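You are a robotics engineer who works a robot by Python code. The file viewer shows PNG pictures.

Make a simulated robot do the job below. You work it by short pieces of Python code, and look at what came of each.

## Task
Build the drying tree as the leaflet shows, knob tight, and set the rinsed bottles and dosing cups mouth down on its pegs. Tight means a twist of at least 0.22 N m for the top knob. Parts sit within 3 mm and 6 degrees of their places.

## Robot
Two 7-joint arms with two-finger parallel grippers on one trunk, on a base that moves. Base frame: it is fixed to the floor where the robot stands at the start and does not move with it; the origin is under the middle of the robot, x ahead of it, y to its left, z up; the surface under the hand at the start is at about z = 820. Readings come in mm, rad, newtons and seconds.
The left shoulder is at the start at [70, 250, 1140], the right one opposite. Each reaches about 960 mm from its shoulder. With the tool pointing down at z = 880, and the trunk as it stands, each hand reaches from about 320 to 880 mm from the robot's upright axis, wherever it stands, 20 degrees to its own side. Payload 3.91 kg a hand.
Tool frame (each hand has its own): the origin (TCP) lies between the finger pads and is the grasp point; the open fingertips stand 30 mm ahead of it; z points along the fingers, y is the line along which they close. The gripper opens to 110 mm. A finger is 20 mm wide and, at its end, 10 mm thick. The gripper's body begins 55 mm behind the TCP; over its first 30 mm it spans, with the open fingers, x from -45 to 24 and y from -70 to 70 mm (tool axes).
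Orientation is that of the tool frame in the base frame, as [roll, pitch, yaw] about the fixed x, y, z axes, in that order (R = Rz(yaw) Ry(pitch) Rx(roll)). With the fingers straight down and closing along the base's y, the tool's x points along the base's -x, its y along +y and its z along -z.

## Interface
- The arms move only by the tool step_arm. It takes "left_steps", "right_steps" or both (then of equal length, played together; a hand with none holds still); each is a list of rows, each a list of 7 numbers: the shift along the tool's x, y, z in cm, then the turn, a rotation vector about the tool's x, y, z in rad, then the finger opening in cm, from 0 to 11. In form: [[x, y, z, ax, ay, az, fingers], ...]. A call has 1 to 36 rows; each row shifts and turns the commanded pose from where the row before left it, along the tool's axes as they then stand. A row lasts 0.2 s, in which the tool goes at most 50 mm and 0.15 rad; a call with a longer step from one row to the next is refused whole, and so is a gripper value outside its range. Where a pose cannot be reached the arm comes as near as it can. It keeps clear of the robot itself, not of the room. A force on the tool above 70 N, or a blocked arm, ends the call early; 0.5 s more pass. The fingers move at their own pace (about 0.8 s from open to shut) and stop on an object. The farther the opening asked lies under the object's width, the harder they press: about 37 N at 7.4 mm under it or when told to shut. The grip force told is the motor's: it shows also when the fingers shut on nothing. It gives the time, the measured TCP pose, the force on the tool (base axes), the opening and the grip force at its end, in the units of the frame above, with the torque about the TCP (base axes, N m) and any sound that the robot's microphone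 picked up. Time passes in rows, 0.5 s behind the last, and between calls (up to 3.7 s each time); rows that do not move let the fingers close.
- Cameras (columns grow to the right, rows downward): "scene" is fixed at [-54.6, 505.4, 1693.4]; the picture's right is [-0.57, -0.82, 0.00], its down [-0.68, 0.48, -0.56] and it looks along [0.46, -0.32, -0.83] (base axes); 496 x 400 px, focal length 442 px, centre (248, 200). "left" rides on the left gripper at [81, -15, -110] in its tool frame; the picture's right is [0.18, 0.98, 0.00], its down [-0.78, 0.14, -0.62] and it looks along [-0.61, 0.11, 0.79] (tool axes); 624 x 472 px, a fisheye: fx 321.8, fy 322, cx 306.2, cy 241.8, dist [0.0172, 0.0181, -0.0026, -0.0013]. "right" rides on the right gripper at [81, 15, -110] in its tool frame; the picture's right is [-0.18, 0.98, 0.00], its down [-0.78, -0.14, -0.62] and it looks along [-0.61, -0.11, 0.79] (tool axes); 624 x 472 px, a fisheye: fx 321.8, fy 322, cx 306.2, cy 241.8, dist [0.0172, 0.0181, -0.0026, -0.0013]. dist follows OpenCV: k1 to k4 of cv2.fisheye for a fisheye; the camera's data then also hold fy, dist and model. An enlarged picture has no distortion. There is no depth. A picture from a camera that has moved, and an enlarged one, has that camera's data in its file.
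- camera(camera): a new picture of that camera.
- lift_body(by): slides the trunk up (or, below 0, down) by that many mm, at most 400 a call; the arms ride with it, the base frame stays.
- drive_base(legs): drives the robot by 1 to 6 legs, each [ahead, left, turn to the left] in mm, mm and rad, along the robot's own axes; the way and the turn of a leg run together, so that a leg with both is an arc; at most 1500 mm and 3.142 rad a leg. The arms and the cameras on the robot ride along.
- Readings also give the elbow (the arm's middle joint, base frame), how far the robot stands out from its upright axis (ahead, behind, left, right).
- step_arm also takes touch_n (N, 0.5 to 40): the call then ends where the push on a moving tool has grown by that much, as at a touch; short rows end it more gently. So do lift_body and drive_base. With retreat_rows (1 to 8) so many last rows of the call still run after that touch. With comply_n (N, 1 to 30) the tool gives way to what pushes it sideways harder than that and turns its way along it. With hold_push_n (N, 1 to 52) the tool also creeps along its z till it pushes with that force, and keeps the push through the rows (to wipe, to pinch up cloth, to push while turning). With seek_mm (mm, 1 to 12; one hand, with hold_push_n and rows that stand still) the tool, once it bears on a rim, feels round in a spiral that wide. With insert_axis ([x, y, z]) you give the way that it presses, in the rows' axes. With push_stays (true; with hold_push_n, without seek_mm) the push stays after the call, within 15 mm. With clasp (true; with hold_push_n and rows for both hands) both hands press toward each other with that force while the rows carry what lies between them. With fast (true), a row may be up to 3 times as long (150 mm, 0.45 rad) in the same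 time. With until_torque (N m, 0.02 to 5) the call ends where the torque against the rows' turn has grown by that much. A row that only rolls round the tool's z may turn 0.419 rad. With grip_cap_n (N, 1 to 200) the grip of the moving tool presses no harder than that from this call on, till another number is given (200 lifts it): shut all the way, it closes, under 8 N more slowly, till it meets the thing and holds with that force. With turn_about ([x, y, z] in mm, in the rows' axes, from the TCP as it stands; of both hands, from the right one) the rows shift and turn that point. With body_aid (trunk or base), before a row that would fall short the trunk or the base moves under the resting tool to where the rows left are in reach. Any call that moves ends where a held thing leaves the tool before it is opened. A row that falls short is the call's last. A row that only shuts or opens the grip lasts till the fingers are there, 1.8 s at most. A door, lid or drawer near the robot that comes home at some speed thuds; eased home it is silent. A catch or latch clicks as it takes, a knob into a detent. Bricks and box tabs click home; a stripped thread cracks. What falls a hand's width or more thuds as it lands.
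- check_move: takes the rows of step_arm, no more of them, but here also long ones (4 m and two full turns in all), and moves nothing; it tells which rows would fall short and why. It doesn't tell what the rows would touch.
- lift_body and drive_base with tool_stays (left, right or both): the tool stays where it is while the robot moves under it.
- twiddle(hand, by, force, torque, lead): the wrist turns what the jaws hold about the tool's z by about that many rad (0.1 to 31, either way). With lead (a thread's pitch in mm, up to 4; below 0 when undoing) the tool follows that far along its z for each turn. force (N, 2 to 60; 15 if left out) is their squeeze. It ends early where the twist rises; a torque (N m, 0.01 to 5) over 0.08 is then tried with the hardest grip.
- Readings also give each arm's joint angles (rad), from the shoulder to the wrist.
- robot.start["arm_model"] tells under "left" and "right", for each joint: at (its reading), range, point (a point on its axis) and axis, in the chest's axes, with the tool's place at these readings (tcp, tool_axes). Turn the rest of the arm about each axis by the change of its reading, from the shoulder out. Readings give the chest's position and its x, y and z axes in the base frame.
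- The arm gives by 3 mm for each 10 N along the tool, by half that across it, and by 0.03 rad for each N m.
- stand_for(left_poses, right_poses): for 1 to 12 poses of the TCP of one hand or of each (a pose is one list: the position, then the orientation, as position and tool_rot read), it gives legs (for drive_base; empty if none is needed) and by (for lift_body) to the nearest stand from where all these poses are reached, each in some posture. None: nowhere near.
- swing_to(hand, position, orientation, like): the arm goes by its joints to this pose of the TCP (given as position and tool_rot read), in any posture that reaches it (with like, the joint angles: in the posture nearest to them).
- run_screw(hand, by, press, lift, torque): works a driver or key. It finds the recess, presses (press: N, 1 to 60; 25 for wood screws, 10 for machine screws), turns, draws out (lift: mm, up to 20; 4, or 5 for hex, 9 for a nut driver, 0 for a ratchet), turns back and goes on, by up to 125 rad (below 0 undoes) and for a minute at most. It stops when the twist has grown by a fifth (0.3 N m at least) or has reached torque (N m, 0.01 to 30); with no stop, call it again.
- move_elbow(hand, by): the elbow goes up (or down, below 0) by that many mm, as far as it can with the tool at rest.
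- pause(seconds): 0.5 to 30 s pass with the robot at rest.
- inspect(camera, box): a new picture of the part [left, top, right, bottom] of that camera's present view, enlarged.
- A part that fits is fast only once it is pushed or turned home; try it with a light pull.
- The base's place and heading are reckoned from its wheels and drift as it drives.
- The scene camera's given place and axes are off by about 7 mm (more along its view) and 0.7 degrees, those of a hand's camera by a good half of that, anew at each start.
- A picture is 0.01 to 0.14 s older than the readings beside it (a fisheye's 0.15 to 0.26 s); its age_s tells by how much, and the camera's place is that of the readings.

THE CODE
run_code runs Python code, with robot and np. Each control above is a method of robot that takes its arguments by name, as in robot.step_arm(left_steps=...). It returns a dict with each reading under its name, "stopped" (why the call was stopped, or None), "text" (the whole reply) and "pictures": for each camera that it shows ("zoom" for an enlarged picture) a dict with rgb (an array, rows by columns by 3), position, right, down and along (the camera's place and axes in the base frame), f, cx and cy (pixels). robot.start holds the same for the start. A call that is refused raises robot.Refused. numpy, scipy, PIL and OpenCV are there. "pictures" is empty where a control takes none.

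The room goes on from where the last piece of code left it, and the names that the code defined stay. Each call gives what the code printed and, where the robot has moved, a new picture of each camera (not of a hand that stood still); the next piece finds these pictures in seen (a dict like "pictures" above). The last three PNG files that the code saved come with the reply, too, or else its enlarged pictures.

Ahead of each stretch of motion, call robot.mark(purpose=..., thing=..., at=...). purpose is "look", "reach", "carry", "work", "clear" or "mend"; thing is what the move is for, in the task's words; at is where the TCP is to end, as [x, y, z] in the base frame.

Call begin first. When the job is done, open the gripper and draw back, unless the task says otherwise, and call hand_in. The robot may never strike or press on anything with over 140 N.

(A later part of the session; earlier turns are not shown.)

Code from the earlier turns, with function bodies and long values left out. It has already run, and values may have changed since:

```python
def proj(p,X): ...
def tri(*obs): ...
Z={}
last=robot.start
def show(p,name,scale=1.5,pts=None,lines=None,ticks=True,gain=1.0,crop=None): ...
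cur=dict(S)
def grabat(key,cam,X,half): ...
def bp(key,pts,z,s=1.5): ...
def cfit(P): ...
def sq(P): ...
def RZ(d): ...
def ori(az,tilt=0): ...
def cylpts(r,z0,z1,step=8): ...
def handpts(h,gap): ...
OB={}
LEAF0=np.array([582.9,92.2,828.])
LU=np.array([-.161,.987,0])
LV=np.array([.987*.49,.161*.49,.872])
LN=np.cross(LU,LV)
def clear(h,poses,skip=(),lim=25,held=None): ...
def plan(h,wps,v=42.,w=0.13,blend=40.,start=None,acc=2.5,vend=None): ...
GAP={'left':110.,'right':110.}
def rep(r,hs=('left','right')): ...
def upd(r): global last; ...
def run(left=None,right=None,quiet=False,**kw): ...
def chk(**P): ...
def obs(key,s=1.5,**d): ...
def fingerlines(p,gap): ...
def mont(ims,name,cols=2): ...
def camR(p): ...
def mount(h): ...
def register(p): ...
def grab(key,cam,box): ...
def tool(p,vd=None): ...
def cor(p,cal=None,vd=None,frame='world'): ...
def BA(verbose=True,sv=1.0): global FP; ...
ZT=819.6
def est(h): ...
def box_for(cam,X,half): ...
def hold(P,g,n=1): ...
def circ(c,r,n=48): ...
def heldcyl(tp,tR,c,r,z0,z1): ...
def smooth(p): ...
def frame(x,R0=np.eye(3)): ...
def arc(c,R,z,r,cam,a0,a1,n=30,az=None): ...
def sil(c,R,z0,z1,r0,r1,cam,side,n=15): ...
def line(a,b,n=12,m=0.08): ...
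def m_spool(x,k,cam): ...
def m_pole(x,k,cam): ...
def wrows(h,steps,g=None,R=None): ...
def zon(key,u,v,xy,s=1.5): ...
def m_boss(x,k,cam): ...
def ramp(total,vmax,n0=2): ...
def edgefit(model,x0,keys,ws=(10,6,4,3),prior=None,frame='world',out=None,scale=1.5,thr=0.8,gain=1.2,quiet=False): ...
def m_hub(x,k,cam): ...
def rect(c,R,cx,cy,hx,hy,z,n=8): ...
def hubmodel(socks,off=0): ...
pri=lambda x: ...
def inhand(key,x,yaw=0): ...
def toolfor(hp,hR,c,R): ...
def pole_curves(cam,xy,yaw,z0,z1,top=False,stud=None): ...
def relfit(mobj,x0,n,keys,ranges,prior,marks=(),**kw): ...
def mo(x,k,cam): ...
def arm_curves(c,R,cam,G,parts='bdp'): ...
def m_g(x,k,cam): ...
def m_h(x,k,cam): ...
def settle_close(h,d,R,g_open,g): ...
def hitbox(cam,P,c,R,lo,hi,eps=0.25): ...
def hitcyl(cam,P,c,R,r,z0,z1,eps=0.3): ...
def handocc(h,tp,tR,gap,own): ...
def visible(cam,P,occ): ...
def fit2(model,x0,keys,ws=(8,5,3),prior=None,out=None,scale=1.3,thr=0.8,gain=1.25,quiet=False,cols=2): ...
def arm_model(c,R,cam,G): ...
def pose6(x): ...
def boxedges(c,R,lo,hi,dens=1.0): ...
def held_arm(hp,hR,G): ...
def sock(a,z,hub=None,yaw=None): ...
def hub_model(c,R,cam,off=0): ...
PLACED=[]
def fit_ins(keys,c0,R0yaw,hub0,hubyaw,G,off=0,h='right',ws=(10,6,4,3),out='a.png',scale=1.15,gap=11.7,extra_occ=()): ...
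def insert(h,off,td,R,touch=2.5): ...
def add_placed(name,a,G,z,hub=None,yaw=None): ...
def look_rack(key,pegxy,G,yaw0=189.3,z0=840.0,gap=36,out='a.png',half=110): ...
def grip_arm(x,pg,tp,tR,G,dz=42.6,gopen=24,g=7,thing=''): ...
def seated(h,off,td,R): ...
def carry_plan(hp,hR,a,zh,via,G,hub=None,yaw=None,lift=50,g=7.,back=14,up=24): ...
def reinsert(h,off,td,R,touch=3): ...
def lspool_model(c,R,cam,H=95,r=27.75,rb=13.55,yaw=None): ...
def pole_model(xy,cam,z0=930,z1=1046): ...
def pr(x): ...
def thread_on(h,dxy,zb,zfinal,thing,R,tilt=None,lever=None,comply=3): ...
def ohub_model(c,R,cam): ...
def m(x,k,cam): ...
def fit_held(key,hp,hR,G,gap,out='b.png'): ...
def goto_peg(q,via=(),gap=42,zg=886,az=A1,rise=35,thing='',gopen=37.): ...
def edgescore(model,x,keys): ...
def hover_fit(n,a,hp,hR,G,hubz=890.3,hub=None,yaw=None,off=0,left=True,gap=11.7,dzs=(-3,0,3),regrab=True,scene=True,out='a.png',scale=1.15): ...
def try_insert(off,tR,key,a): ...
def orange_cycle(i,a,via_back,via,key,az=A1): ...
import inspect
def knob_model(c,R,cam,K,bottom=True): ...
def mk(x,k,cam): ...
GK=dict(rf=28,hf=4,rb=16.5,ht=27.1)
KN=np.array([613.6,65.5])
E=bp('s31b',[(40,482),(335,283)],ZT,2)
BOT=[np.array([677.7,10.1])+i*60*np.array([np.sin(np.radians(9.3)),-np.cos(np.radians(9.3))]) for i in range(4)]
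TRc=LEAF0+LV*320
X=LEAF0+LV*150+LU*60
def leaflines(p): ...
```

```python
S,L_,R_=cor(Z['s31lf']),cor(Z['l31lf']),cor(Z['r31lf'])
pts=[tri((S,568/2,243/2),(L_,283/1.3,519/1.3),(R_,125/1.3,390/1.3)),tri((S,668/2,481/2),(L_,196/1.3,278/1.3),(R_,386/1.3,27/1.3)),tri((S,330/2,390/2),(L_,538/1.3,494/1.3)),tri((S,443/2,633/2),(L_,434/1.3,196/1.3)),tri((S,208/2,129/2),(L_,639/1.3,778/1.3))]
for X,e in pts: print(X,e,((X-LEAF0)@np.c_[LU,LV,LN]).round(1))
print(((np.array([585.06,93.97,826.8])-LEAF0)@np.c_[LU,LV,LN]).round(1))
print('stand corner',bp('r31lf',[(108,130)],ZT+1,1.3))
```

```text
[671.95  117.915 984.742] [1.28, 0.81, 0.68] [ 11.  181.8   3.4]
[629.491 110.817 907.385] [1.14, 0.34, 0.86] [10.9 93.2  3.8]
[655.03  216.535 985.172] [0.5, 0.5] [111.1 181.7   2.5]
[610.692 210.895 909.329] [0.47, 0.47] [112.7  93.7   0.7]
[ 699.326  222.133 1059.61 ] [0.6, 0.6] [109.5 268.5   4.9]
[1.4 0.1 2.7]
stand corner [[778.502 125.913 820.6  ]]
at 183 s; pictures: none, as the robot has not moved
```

```python
LEAF0=LEAF0+3*LN+0.5*LU
for az in range(-100,-70,4):
    print(az,clear('right',[(np.r_[KN,856.],ori(az),46)],skip=('knob','knobf','table'),lim=18)[:4])
AK=-85
e=est('right'); P=[e,(e[0],e[1],37.)]
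P+=plan('right',[(e[0]+[0,0,45],ori(58),39),([560,55,1115],ori(10),46),([600,62,990],ori(-62),50),(np.r_[KN,925],ori(AK),50),(np.r_[KN,884],ori(AK),50)],start=P[-1],blend=[15,50,50,20],w=.147,v=42)[1:]
print(len(P),clear('right',P[2:],lim=22)); chk(right=P)
for p in P: print(p[0].round(0),round(np.degrees(np.arctan2(-p[1][1,0],-p[1][0,0]))),round(p[2]))
```

```text
-100 [(-2.0, 'leaflet', 'cam', 0), (8.0, 'b1', 'body', 0), (11.9, 'leaflet', 'finger', 0), (13.2, 'leaflet', 'body', 0)]
-96 [(-1.9, 'leaflet', 'cam', 0), (9.9, 'b1', 'body', 0), (12.3, 'leaflet', 'body', 0), (14.1, 'leaflet', 'finger', 0)]
-92 [(-1.7, 'leaflet', 'cam', 0), (11.6, 'leaflet', 'body', 0), (12.5, 'b1', 'body', 0), (16.4, 'leaflet', 'finger', 0)]
-88 [(2.2, 'leaflet', 'cam', 0), (10.3, 'leaflet', 'body', 0), (15.6, 'b1', 'body', 0)]
-84 [(7.4, 'leaflet', 'cam', 0), (9.1, 'leaflet', 'body', 0), (17.9, 'leaflet', 'wrist', 0)]
-80 [(7.1, 'leaflet', 'body', 0), (12.8, 'leaflet', 'cam', 0), (17.4, 'leaflet', 'finger', 0)]
-76 [(3.4, 'leaflet', 'body', 0), (15.0, 'leaflet', 'finger', 0)]
-72 [(-0.1, 'leaflet', 'body', 0), (12.3, 'leaflet', 'finger', 0), (17.5, 'b1', 'boss', 0), (18.0, 'leaflet', 'wrist', 0)]
24 [(6.8, 'oFRpeg', 'finger', 0), (10.5, 'leaflet', 'body', 21), (10.6, 'oFRbar', 'finger', 0), (10.6, 'oFRdisc', 'finger', 0), (11.3, 'knob', 'finger', 21), (18.9, 'leaflet', 'finger', 18), (19.8, 'leaflet', 'cam', 21)]
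every row is in reach
[ 485.   81. 1087.] 69 13
[ 485.   81. 1087.] 69 37
[ 485.   81. 1093.] 67 37
[ 485.   81. 1113.] 63 38
[ 491.   79. 1129.] 55 39
[ 503.   74. 1128.] 46 41
[ 516.   70. 1125.] 38 42
[ 529.   66. 1122.] 30 43
[ 540.   62. 1117.] 22 44
[ 550.   60. 1110.] 13 45
[ 558.   58. 1101.] 5 46
[ 565.   57. 1090.] -3 47
[ 571.   57. 1078.] -11 47
[ 576.   58. 1064.] -19 48
[ 581.   59. 1050.] -28 48
[ 586.   59. 1035.] -36 49
[ 590.   60. 1021.] -44 49
[ 595.   61. 1005.] -52 49
[599.  62. 988.] -61 50
[604.  63. 970.] -69 50
[609.  64. 947.] -77 50
[613.  65. 917.] -84 50
[614.  66. 892.] -85 50
[614.  66. 884.] -85 50
at 183 s; pictures: scene
```

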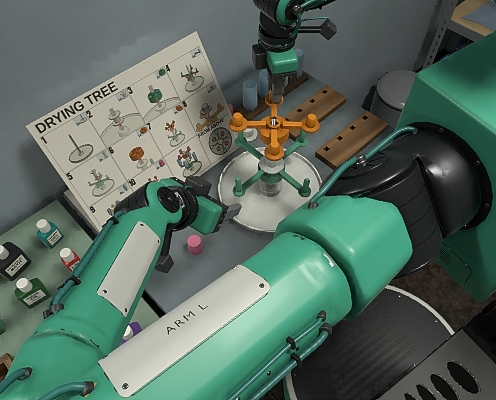

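```python
AK=-84
e=est('right'); P=[e,(e[0],e[1],37.)]
P+=plan('right',[(e[0]+[0,0,48],ori(58),39),([562,52,1112],ori(5),46),([604,58,985],ori(-70),50),(np.r_[KN-[0,1],930],ori(AK),50),(np.r_[KN-[0,.5],884],ori(AK),50)],start=P[-1],blend=[15,50,50,20],w=.147,v=42)[1:]
print(len(P),clear('right',P[2:],lim=22))
robot.mark(purpose='reach',thing='knob',at=[*KN,856])
r=run(right=P)
def look_knob(key,c0,gap,out='a.png',half=95,left=True):
    est('right'); grabat('r'+key,'right',c0+[0,0,14],half); tp,tR=tool(Z['r'+key])
    def m(x,k,cam):
        o,oc=knob_model(np.array(x[:3]),np.eye(3),cam,GK,False); return o,oc+handocc('right',tp,tR,gap,True),np.zeros(3)
    x=fit2(m,c0,['r'+key],ws=(16,9,5,3),prior=lambda x:(x-c0)/2,out=out,scale=1.3); print('knob-tcp',x-tp, 'tool z',tR[:,2]); return x,tp,tR
xk,tp,tR=look_knob('32',np.r_[KN,ZT],50)
est('left'); show(grabat('l32','left',np.r_[625,90,930],95),'b.png',1.3); show(grabat('s32','scene',np.r_[625,90,930],55),'c.png',2)
```

```text
24 [(6.8, 'oFRpeg', 'finger', 0), (10.4, 'leaflet', 'body', 21), (11.1, 'oFRbar', 'finger', 0), (11.1, 'oFRdisc', 'finger', 0), (11.2, 'knob', 'finger', 21), (20.1, 'leaflet', 'finger', 21), (21.2, 'leaflet', 'cam', 21)]
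t 188.6 stopped: None
  right [611.0, 65.5, 885.0] [3.14, 0.001, 1.683] F [-0.2, -0.3, -0.1] T [0.03, 0.01, 0.01] gap 50.4 grip 0.1 
    q [1.271, 0.077, -1.691, 1.206, -1.81, 1.33, -0.504] elb [454.2, -258.4, 1168.5]
  | right joints allow a turn about the tool's z of: [3.84, -2.443]
fit [610.85  66.23 819.33] 
 sd [0.03 0.11 0.2 ] n [90] med 0.33
knob-tcp [  0.287   0.765 -66.017] tool z [ 0.002  0.001 -1.   ]
at 189 s; pictures: scene, right, a.png, b.png, c.png
```

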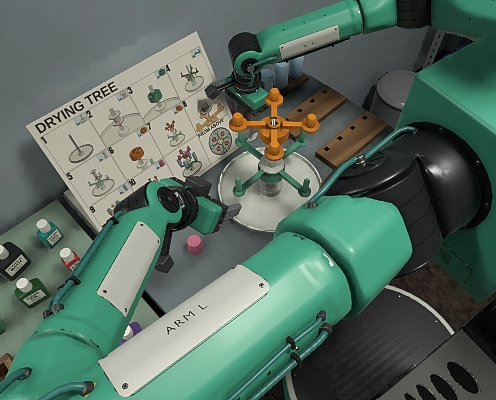

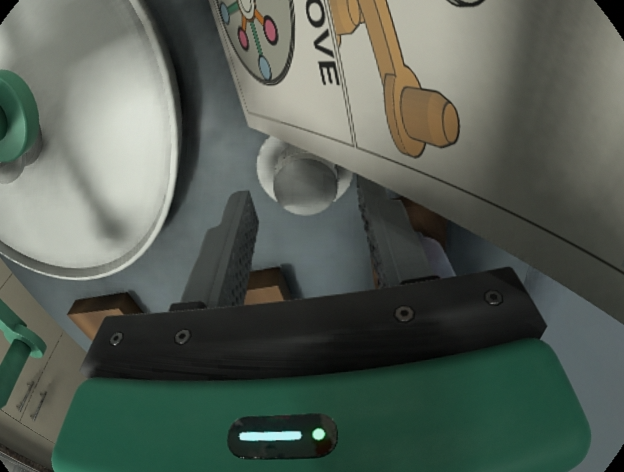

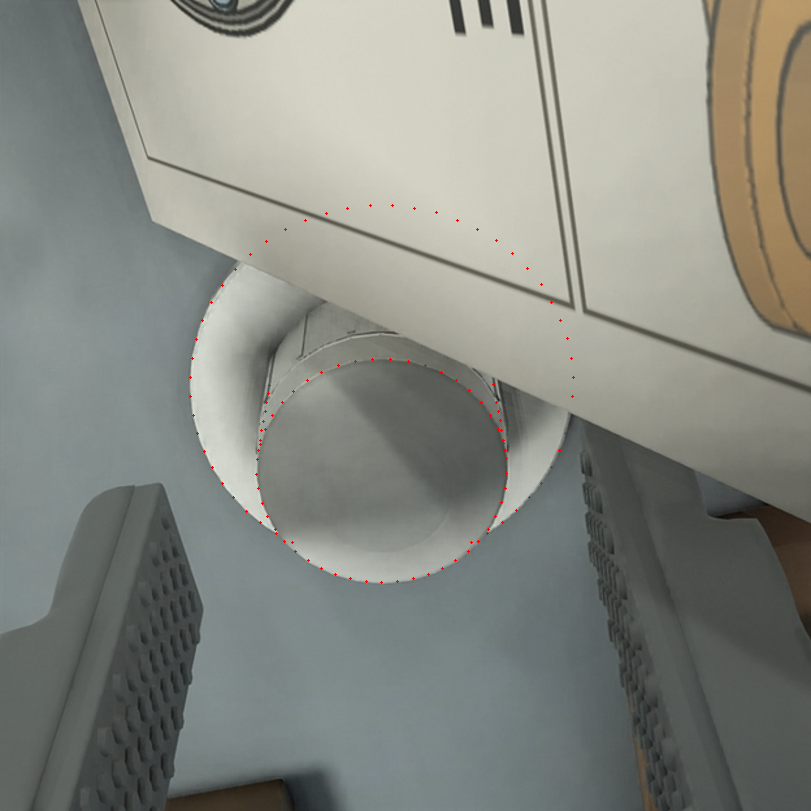

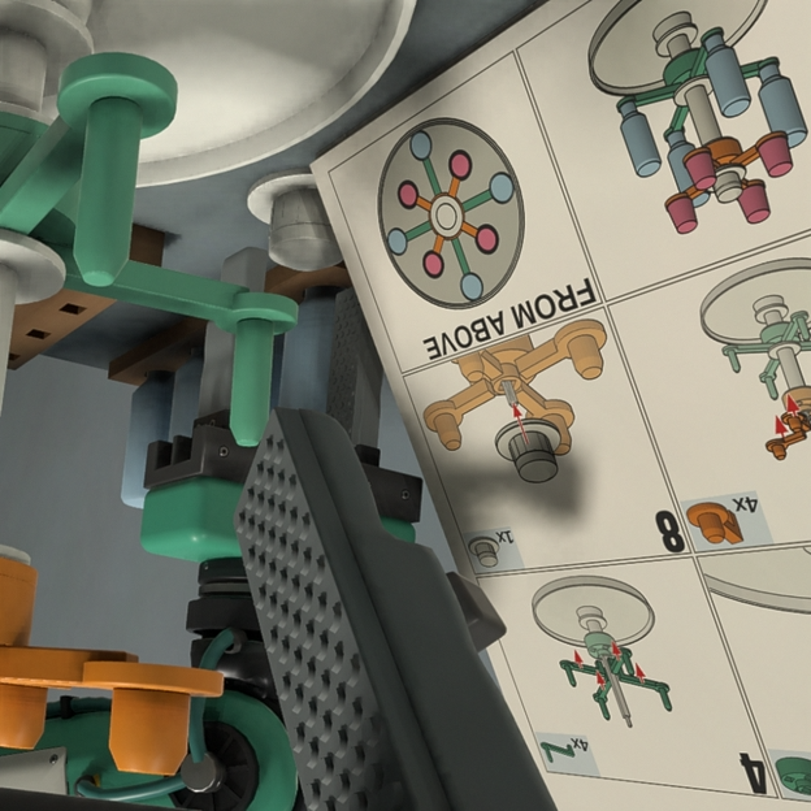

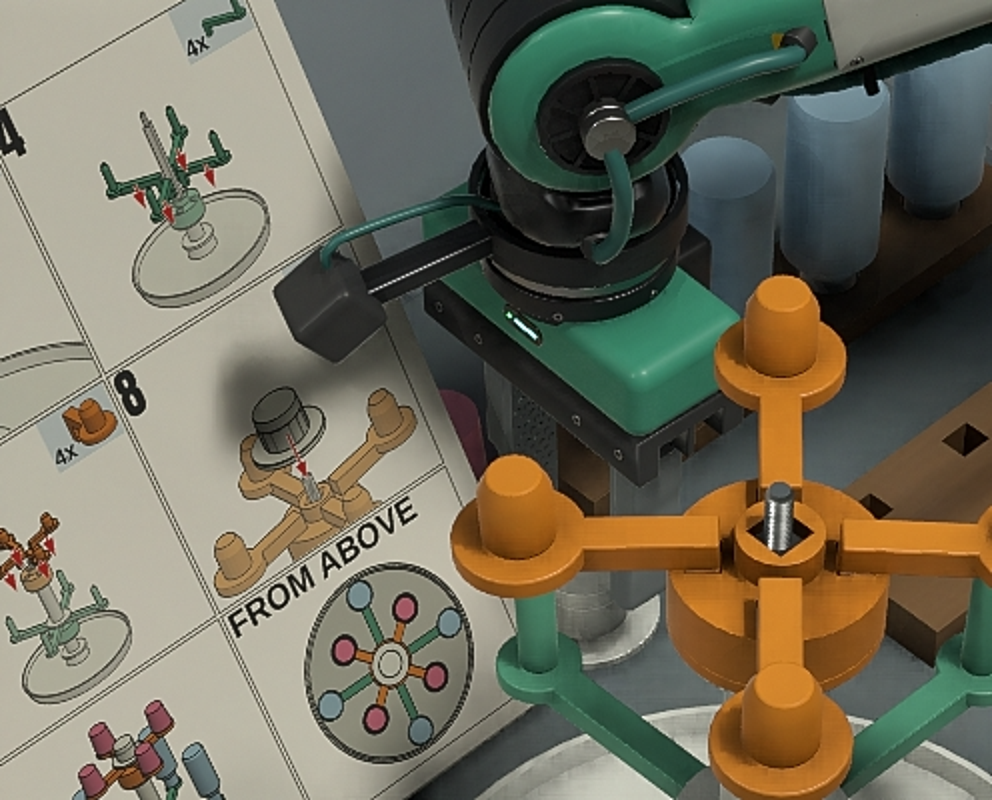

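```python
HPs=handpts('right',50); W=tp+np.vstack([HPs['cam']])@tR.T
al=np.array([-.61,-.11,.79]);rt=np.array([-.18,.98,0]);dn=np.cross(al,rt)
cs=np.array([[a,b,c] for a in(-16,16) for b in(-16,16) for c in(-34,2)])@np.array([rt,dn,al])+[81,15,-110]
Wc=tp+cs@tR.T
for k,n,s in(('l32','b.png',1.3),('s32','c.png',2)): show(Z[k],n,s,pts=proj(cor(Z[k]),Wc))
print(((Wc-[0,0,29]-LEAF0)@LN).round(1)); print(last['text'][-600:])
```

```text
[-49.7 -40.1 -64.4 -54.8 -22.6 -13.  -37.3 -27.7]
ght_position: [611.0, 65.5, 885.0]
right_tool_rot: [3.14, 0.001, 1.683]
right_contact_force: [-0.2, -0.3, -0.1]
right_torque: [0.03, 0.01, 0.01]
right_finger_gap: 50.4
right_gripper_force: 0.1
right_joint angles: [1.271, 0.077, -1.691, 1.206, -1.81, 1.33, -0.504]
right_elbow: [454.2, -258.4, 1168.5]
right joints allow a turn about the tool's z of: [3.84, -2.443]
trunk travel left (down, up): [-725.0, 215.0]
robot x, y, heading: [4.4, 0.9, -0.003]
stands out: [669.0, 290.0, 722.0, 333.0]
chest position: [4.3, 1.2, 1289.7]
chest axes: [[1.0, 0.0, -0.003], [0.0, 1.0, -0.002], [0.003, 0.002, 1.0]]
at 189 s; pictures: b.png, c.png
```

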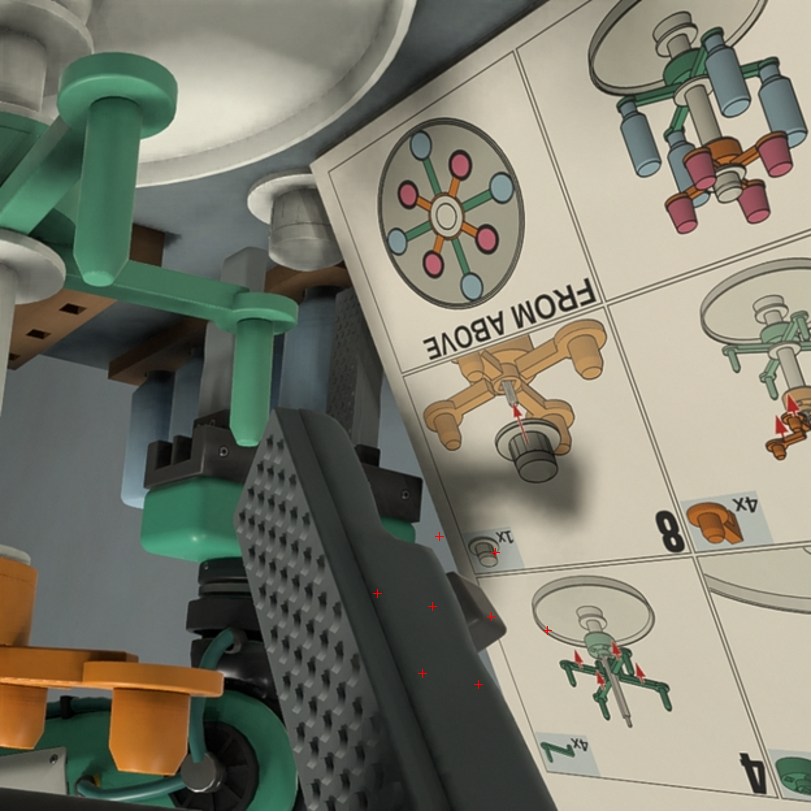

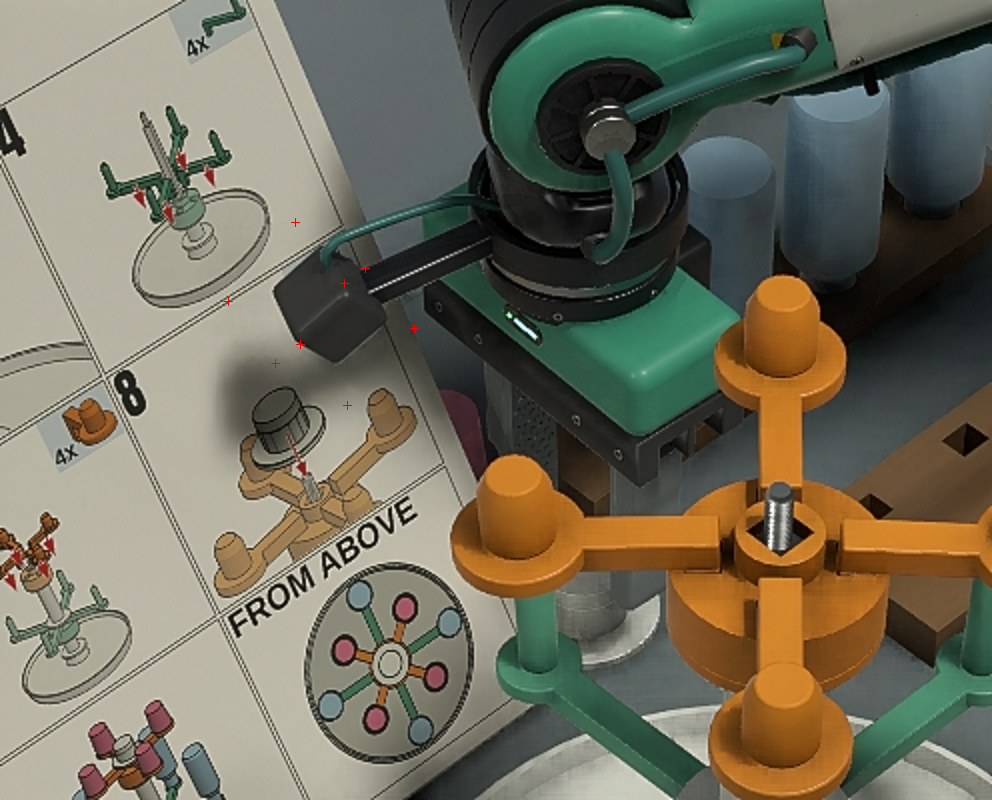

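```python
d=xk+[0,0,36.3]-tp
robot.mark(purpose='reach',thing='knob',at=(tp+d).tolist())
fr=ramp(1,.34,1); rows=[]
for f,g in zip(fr,np.linspace(48,42,len(fr))): rows+=wrows('right',[d*f],g=g,R=tR)
rows+=[[0,0,0,0,0,0,4.2],[0,0,0,0,0,0,2.7]]
r=run(right=rows)
e=est('right'); c0=e[0]+[0,0,-36.3]
xk2,tp,tR=look_knob('33',c0,32,half=100); hp=tR.T@(xk2-tp); print(hp)
est('left'); show(grabat('l33','left',np.r_[KN,840],30),'b.png',1.2)
```

```text
t 190.5 stopped: None
  right [613.1, 65.7, 854.3] [3.139, -0.003, 1.681] F [0.4, 0.6, 0.9] T [-0.02, 0.03, -0.01] gap 32.9 grip 29.3 
    q [1.23, 0.056, -1.71, 1.147, -1.829, 1.286, -0.532] elb [445.5, -254.0, 1152.2]
  | left_mean force: [0.01, 0.06, 0.25]
  | right_mean force: [-0.19, 0.12, 0.05]
  | right joints allow a turn about the tool's z of: [3.665, -2.443]
fit [612.67  64.21 819.46] 
 sd [0.07 0.18 0.24] n [48] med 0.28
knob-tcp [  0.173  -0.835 -35.295] tool z [ 0.002  0.003 -1.   ]
[-0.943 -0.007 35.293]
at 191 s; pictures: scene, right, a.png, b.png
```

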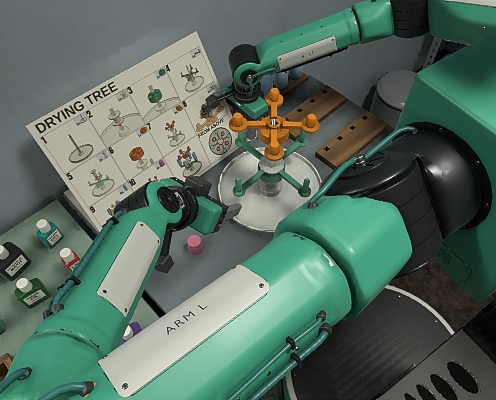

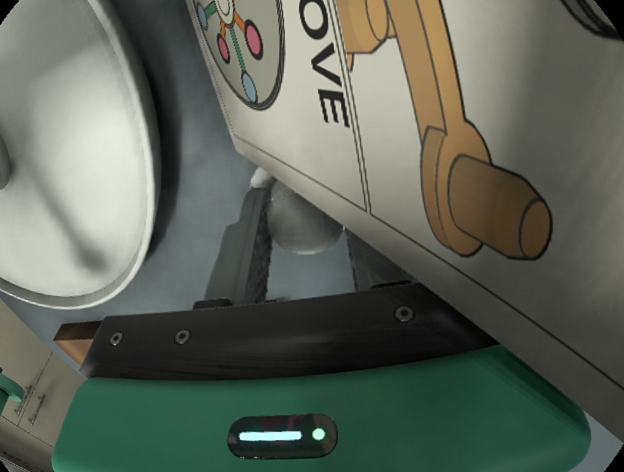

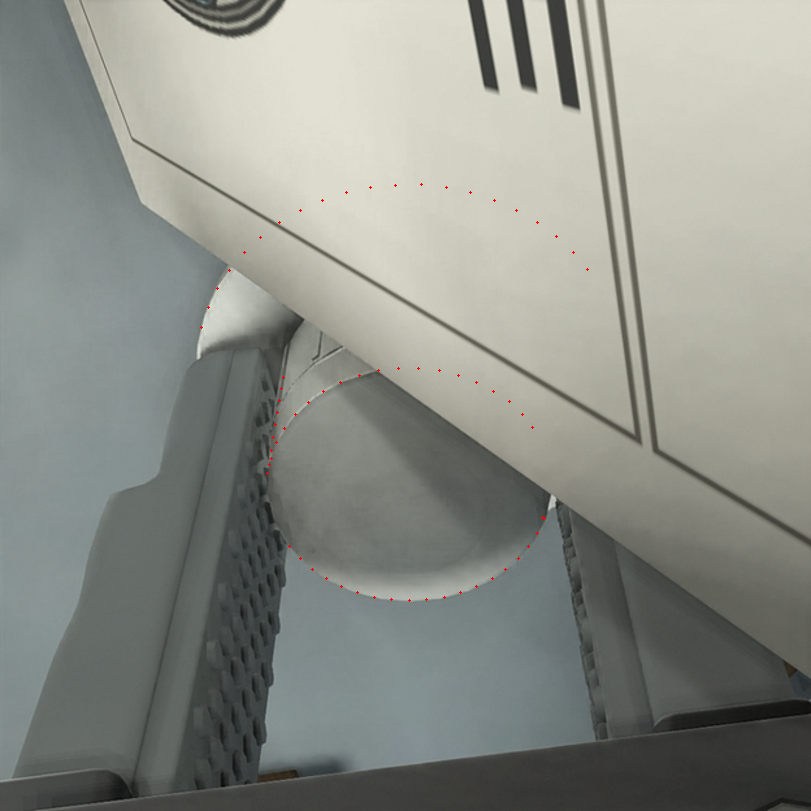

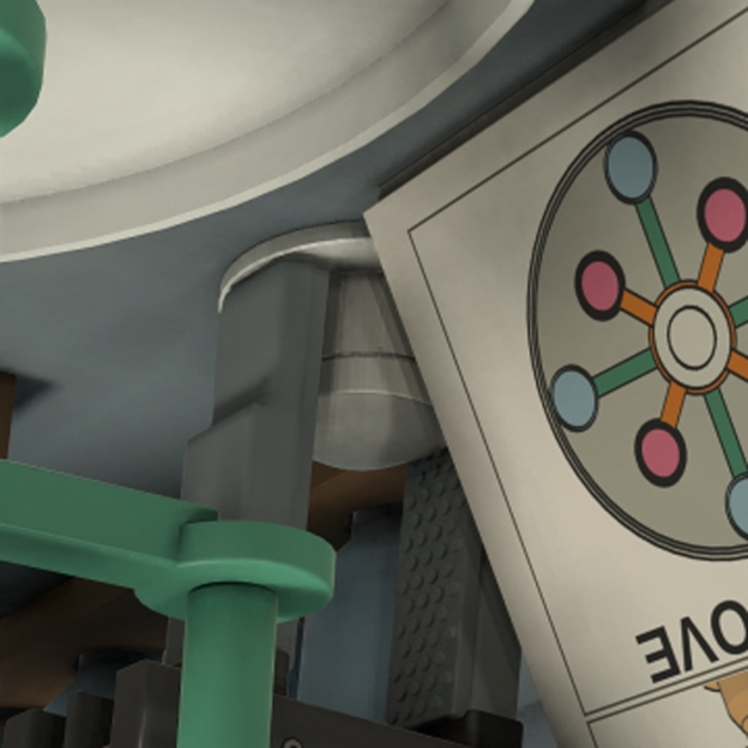

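```python
OB.pop('knob');OB.pop('knobf')
heldK=np.vstack([cylpts(28,31,35.3,4),cylpts(16.5,8,31,8)])+[hp[0],hp[1],0]
STUD=np.array([426.6,123.8]); AZK=32
Rk=ori(AZK); pH=np.r_[STUD,1077.5]-Rk@hp
e=est('right'); e=(e[0],e[1],27.)
P=plan('right',[(e[0]+[0,-4,75],e[1],27),([590,58,1040],ori(-55),27),([540,75,1150],ori(-20),27),(pH+[8,-3,38],Rk,27),(pH+[0,0,5],Rk,27)],start=e,blend=[30,50,50,16],v=42,w=.147)+[(pH+[0,0,2],Rk,27),(pH,Rk,27)]
c=clear('right',P[1:],held=heldK,lim=20); print(len(P),c); chk(right=P)
for p in P: print(p[0].round(0),round(np.degrees(np.arctan2(-p[1][1,0],-p[1][0,0]))),round(p[2]))
```

```text
22 [(7.1, 'leaflet', 'held', 1), (8.1, 'table', 'held', 0), (10.0, 'leaflet', 'body', 0), (12.7, 'leaflet', 'cam', 0), (13.2, 'table', 'finger', 0), (13.5, 'pole', 'finger', 20), (18.6, 'b1', 'body', 0), (19.7, 'leaflet', 'finger', 0)]
every row is in reach
[612.  65. 855.] -84 27
[612.  65. 863.] -84 27
[612.  63. 887.] -84 27
[611.  61. 926.] -82 27
[606.  60. 963.] -75 27
[599.  59. 994.] -67 27
[ 592.   59. 1024.] -59 27
[ 583.   61. 1053.] -51 27
[ 572.   64. 1079.] -43 27
[ 561.   68. 1105.] -34 27
[ 548.   73. 1126.] -26 27
[ 534.   78. 1139.] -18 27
[ 519.   84. 1146.] -10 27
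[ 503.   91. 1150.] -2 27
[ 486.   98. 1150.] 6 27
[ 470.  105. 1151.] 14 27
[ 453.  112. 1151.] 23 27
[ 436.  119. 1147.] 30 27
[ 428.  123. 1126.] 32 27
[ 426.  123. 1118.] 32 27
[ 426.  123. 1115.] 32 27
[ 426.  123. 1113.] 32 27
at 191 s; pictures: scene
```

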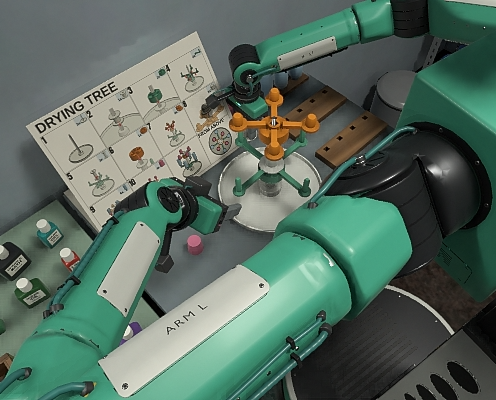

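```python
robot.mark(purpose='carry',thing='knob',at=(pH-[0,0,8]).tolist())
r=run(right=P)
e=est('right'); grabat('r34','right',np.r_[STUD,1075],110); est('left'); grabat('l34','left',np.r_[STUD,1066],42); grabat('s34','scene',np.r_[STUD,1066],24)
show(Z['r34'],'a.png',1.2); show(Z['l34'],'b.png',1.3); show(Z['s34'],'c.png',2)
```

```text
t 195.2 stopped: None
  right [426.8, 126.9, 1113.8] [-3.137, 0.0, -2.588] F [-0.1, 0.1, 0.0] T [0.0, -0.05, 0.0] gap 32.9 grip 29.1 
    q [1.567, 0.031, -1.529, 1.785, -1.569, 1.614, -1.939] elb [466.9, -243.0, 1290.5]
  | right joints allow a turn about the tool's z of: [4.887, -1.047]
at 195 s; pictures: scene, right, a.png, b.png, c.png
```

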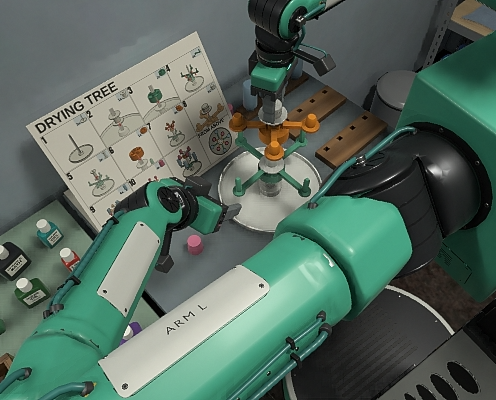

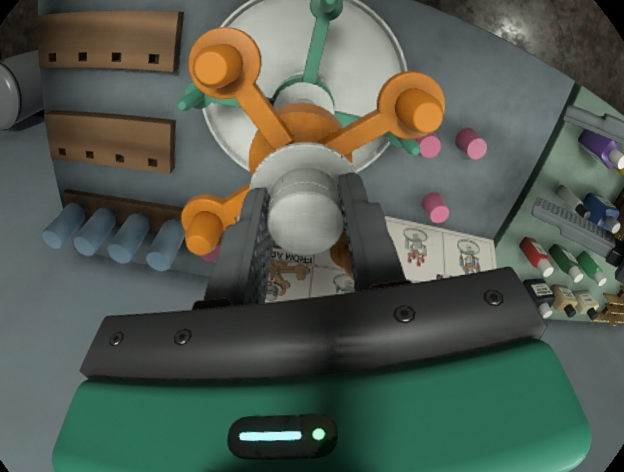

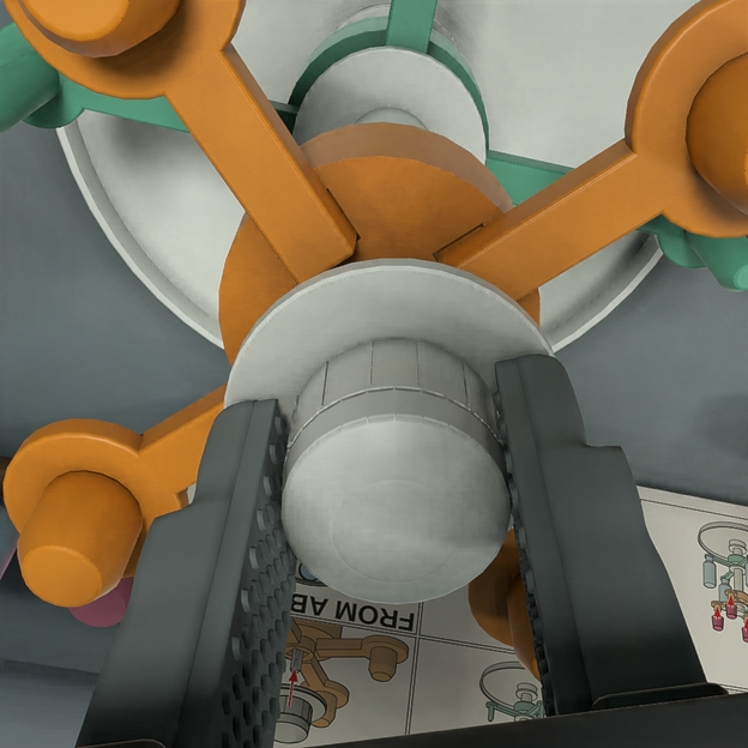

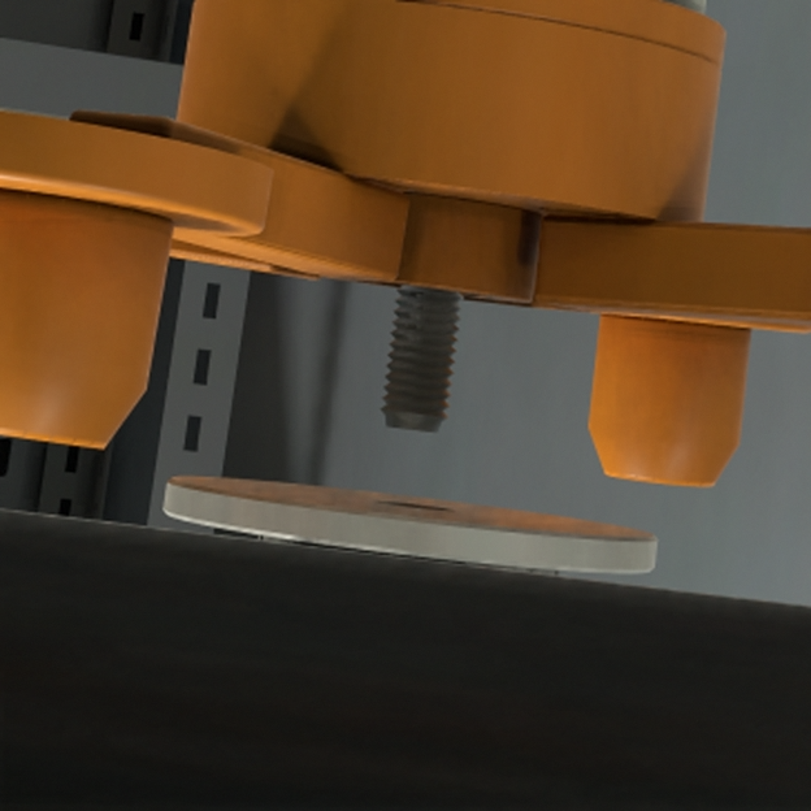

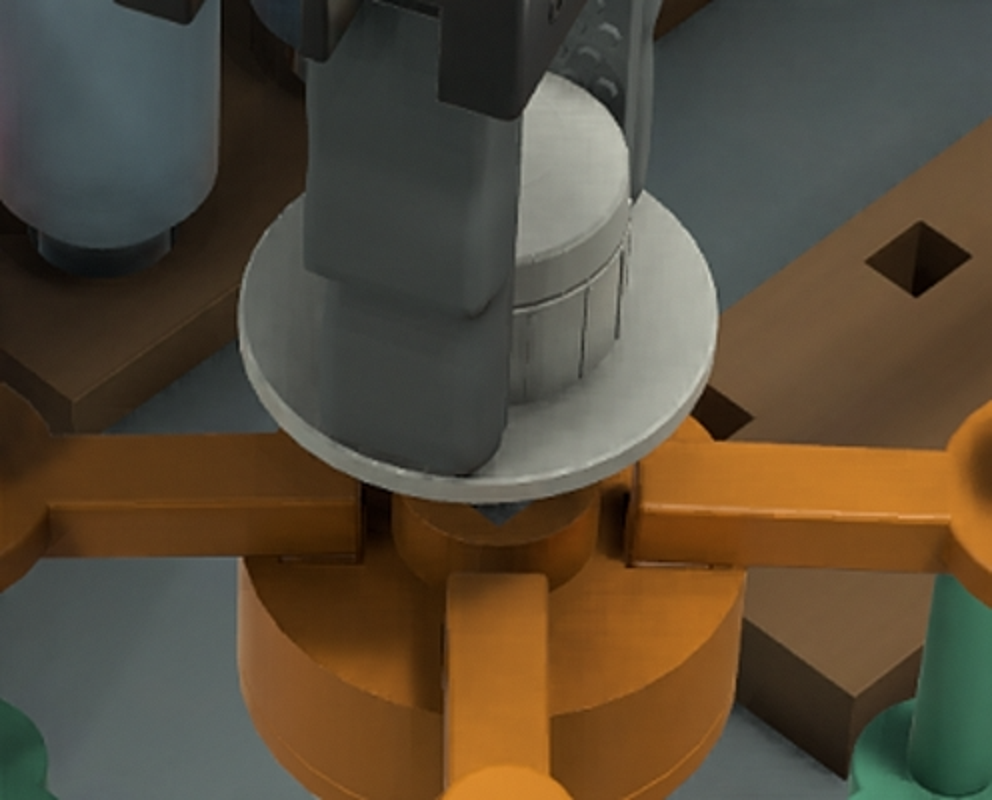

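```python
def stud_curves(c,cam,side=True):
    I=np.eye(3); o=[arc(c,I,0,3.0,cam,-180,180,24)]
    if side: o+=[sil(c,I,-13,-2.5,3.6,3.6,cam,1,24),sil(c,I,-13,-2.5,3.6,3.6,cam,-1,24)]
    return o,[('c',c,I,2.9,-22,-.1)]
ORA=PLACED[4:]
def tree_occ(cam,d0=np.zeros(3)):
    oc=[]
    for pc,pR,pG in ORA: oc+=arm_model(pc+d0,pR,cam,pG)[1]
    return oc
ks=['t','r29stud','l34','s30']; hub0=np.r_[426.0,123.7,1019.5]
def ms(x,k,cam):
    i=ks.index(k); d=x[7+3*i:10+3*i] if k[0]!='s' else np.zeros(3)
    o,oc=hub_model(np.array(x[:3]),RZ(x[3]),cam+d,45); o=o[:7]
    o2,oc2=stud_curves(np.array(x[4:7]),cam+d,k[0] in'ls')
    oc=oc+oc2+tree_occ(cam)
    if k=='t': tt=tool(Z[k]); oc+=handocc('right',tt[0],tt[1],20,True)
    return o+o2,oc,d
x0=np.r_[hub0,9.4,426.5,123.7,1070,np.zeros(9)]
for i,k in enumerate(ks[:3]):
    def mh(d,k,cam):
        y=x0.copy(); y[7+3*i:10+3*i]=d; o,oc,dd=ms(y,k,cam); return o[:7],oc,dd
    cand=[fit2(mh,d0,[k],ws=(24,14,7,3),prior=lambda d:d/1.5,quiet=True) for d0 in([0,0,0],[0,0,1.5],[0,0,-1.5])]
    x0[7+3*i:10+3*i]=max(cand,key=lambda d:edgescore(mh,d,[k]))
print(x0)
xs=fit2(ms,x0,ks,ws=(14,8,5,3),prior=lambda x:np.r_[(x[:3]-hub0)/[.6,.6,.2],x[3]-9.4,x[7:]/1.5],out='a.png',scale=1.1); print('stud-hub',xs[4:7]-xs[:3])
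```

```text
[ 426.     123.7   1019.5      9.4    426.5    123.7   1070.      -1.594    0.214    0.042    0.428   -0.303   -0.558   -0.226   -1.207   -1.102]
fit [ 425.96  123.59 1019.63    9.4   426.38  124.09 1069.89   -1.62    0.11    0.14    0.35   -0.42   -0.4    -1.08    0.58   -0.54] 
 sd [0.14 0.11 0.18 1.   0.14 0.12 0.18 0.14 0.14 0.2  0.17 0.12 0.22 0.22 0.37 0.18] n [138, 77, 143, 165] med 0.46
stud-hub [ 0.413  0.497 50.269]
at 195 s; pictures: a.png
```

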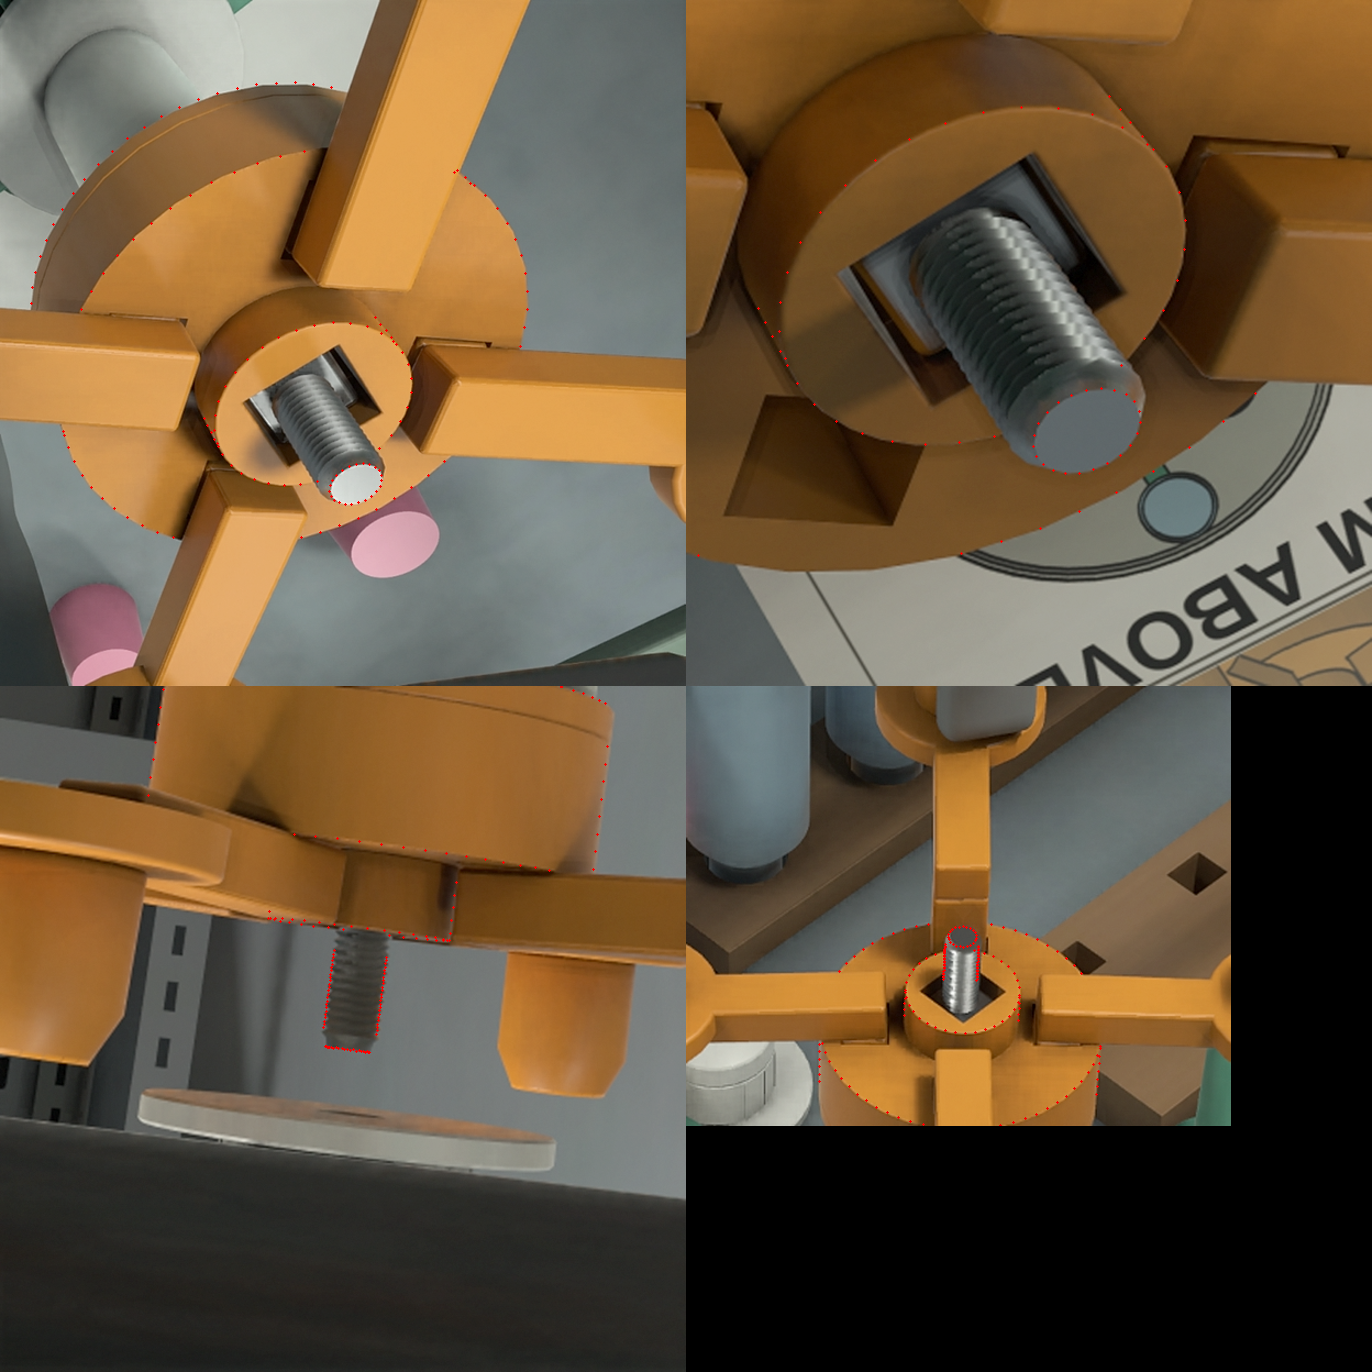

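```python
SOFF=xs[4:7]-xs[:3]; hub0=xs[:3].copy(); GK=dict(rf=28,hf=3.9,rb=16.5,ht=27.1)
def knob_fit(n,hp,gap=32.9,out='a.png',regrab=True,zc=1075):
    ks=[f'r{n}',f'l{n}',f's{n}']
    if regrab:
        est('right'); grabat(ks[0],'right',np.r_[STUD,zc],110); est('left'); grabat(ks[1],'left',np.r_[STUD,zc-9],42); grabat(ks[2],'scene',np.r_[STUD,zc-9],24)
    tp,tR=tool(Z[ks[0]]); lt=tool(Z[ks[1]])
    def m(x,k,cam,part='both'):
        i=ks.index(k); d=x[8+3*i:11+3*i] if i<2 else np.zeros(3)
        c,R=pose6([*x[:5],0]); o,oc=knob_model(c,R,cam+d,GK,True)
        if i==1: o=[arc(c,R,0,28,cam+d,-180,180,60),arc(c,R,3.9,28,cam+d,-85,85,20),sil(c,R,.7,3.3,28,28,cam+d,1,8),sil(c,R,.7,3.3,28,28,cam+d,-1,8)]
        o2,oc2=hub_model(np.array(x[5:8]),RZ(9.4),cam+d,45); o2=o2[:7]
        if i==1: o2+=stud_curves(x[5:8]+SOFF,cam+d)[0][1:]
        oc=oc+oc2+tree_occ(cam)+handocc('right',tp+x[8:11],tR,gap,i==0)+(handocc('left',lt[0]+d,lt[1],GAP['left'],True) if i==1 else [])
        return (o+o2 if part=='both' else o2 if part=='hub' else o),oc,d
    x=np.r_[tp+tR@hp,0,0,hub0,0,0,0,-1.08,.58,-.54]
    for i,k in enumerate(ks[:2]):
        def mh(d,k,cam):
            y=x.copy(); y[8+3*i:11+3*i]=d; return m(y,k,cam,'hub')
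        di=x[8+3*i:11+3*i].copy()
        cand=[fit2(mh,di+d0,[k],ws=(16,9,5,3),prior=lambda d:(d-di)/1.5,quiet=True) for d0 in([0,0,0],[0,0,1.5],[0,0,-1.5])]
        x[8+3*i:11+3*i]=max(cand,key=lambda d:edgescore(mh,d,[k]))
    x[:3]+=x[8:11]; c0=x[:3].copy()
    def ma(y,k,cam):
        z=x.copy(); z[:3]=y; return m(z,k,cam,'knob')
    cand=[fit2(ma,c0+[0,0,dz],ks,ws=(12,7,4),prior=lambda y:(y-c0)/2,quiet=True) for dz in(-1.5,0,1.5)]
    x[:3]=max(cand,key=lambda y:edgescore(ma,y,ks))
    x=fit2(m,x,ks,ws=(6,4,3,2.5),prior=lambda x:np.r_[x[3:5]/1.,(x[5:8]-hub0)/[.6,.6,.2],x[8:]/1.5],out=out,scale=1.1)
    off=x[5:8]+SOFF-x[:3]; hp2=tR.T@(x[:3]-tp-x[8:11]); print('stud top - knob base',off,'tilt',x[3:5],'in hand',hp2,'tool z',tR[:,2]); return x,off,hp2,tR
x,off,hp2,tR=knob_fit('34',hp,regrab=False)
```

```text
fit [ 426.52  127.16 1078.53    0.18   -0.78  426.06  123.23 1019.62   -0.7     0.05   -0.73   -0.42   -1.04   -0.87] 
 sd [0.16 0.13 0.22 0.15 0.16 0.14 0.12 0.18 0.16 0.12 0.24 0.22 0.38 0.19] n [144, 123, 153] med 0.51
stud top - knob base [-0.041 -3.44  -8.637] tilt [ 0.182 -0.784] in hand [-0.689  0.152 34.73 ] tool z [ 0.002 -0.004 -1.   ]
at 195 s; pictures: a.png
```

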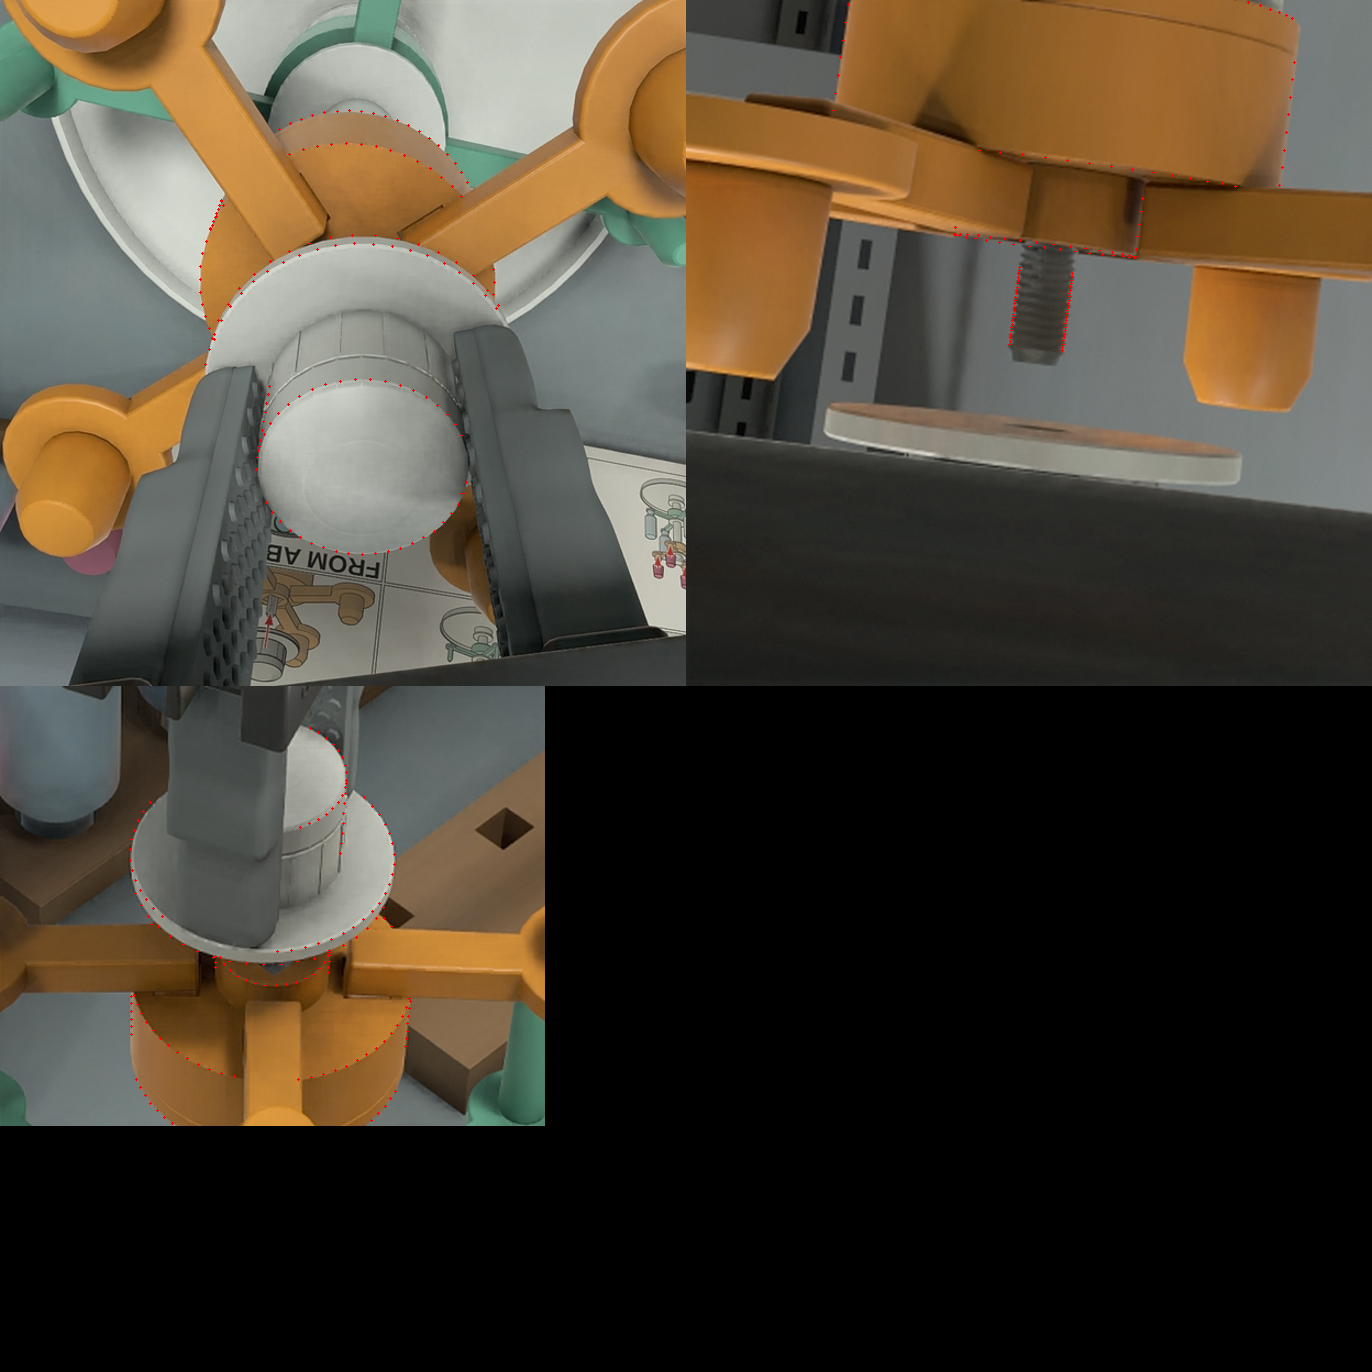

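```python
src=inspect.getsource(knob_fit).replace("+(handocc('left',lt[0]+d,lt[1],GAP['left'],True) if i==1 else [])","").replace("arc(c,R,3.9,28,cam+d,-85,85,20),","")
exec(src); KF_SRC=src
x,off,hp2,tR=knob_fit('34',hp,regrab=False); print(cor(Z['l34'])['position'])
```

```text
fit [ 426.39  127.14 1078.27    0.3    -0.01  426.05  123.21 1019.64   -0.62    0.     -0.99   -0.88   -0.09   -0.75] 
 sd [0.14 0.12 0.18 0.05 0.07 0.14 0.11 0.18 0.15 0.12 0.22 0.2  0.32 0.18] n [143, 194, 150] med 0.5
stud top - knob base [ 0.079 -3.433 -8.355] tilt [ 0.3   -0.013] in hand [-0.524  0.281 34.73 ] tool z [ 0.002 -0.004 -1.   ]
[ 280.506  440.201 1063.126]
at 195 s; pictures: a.png
```

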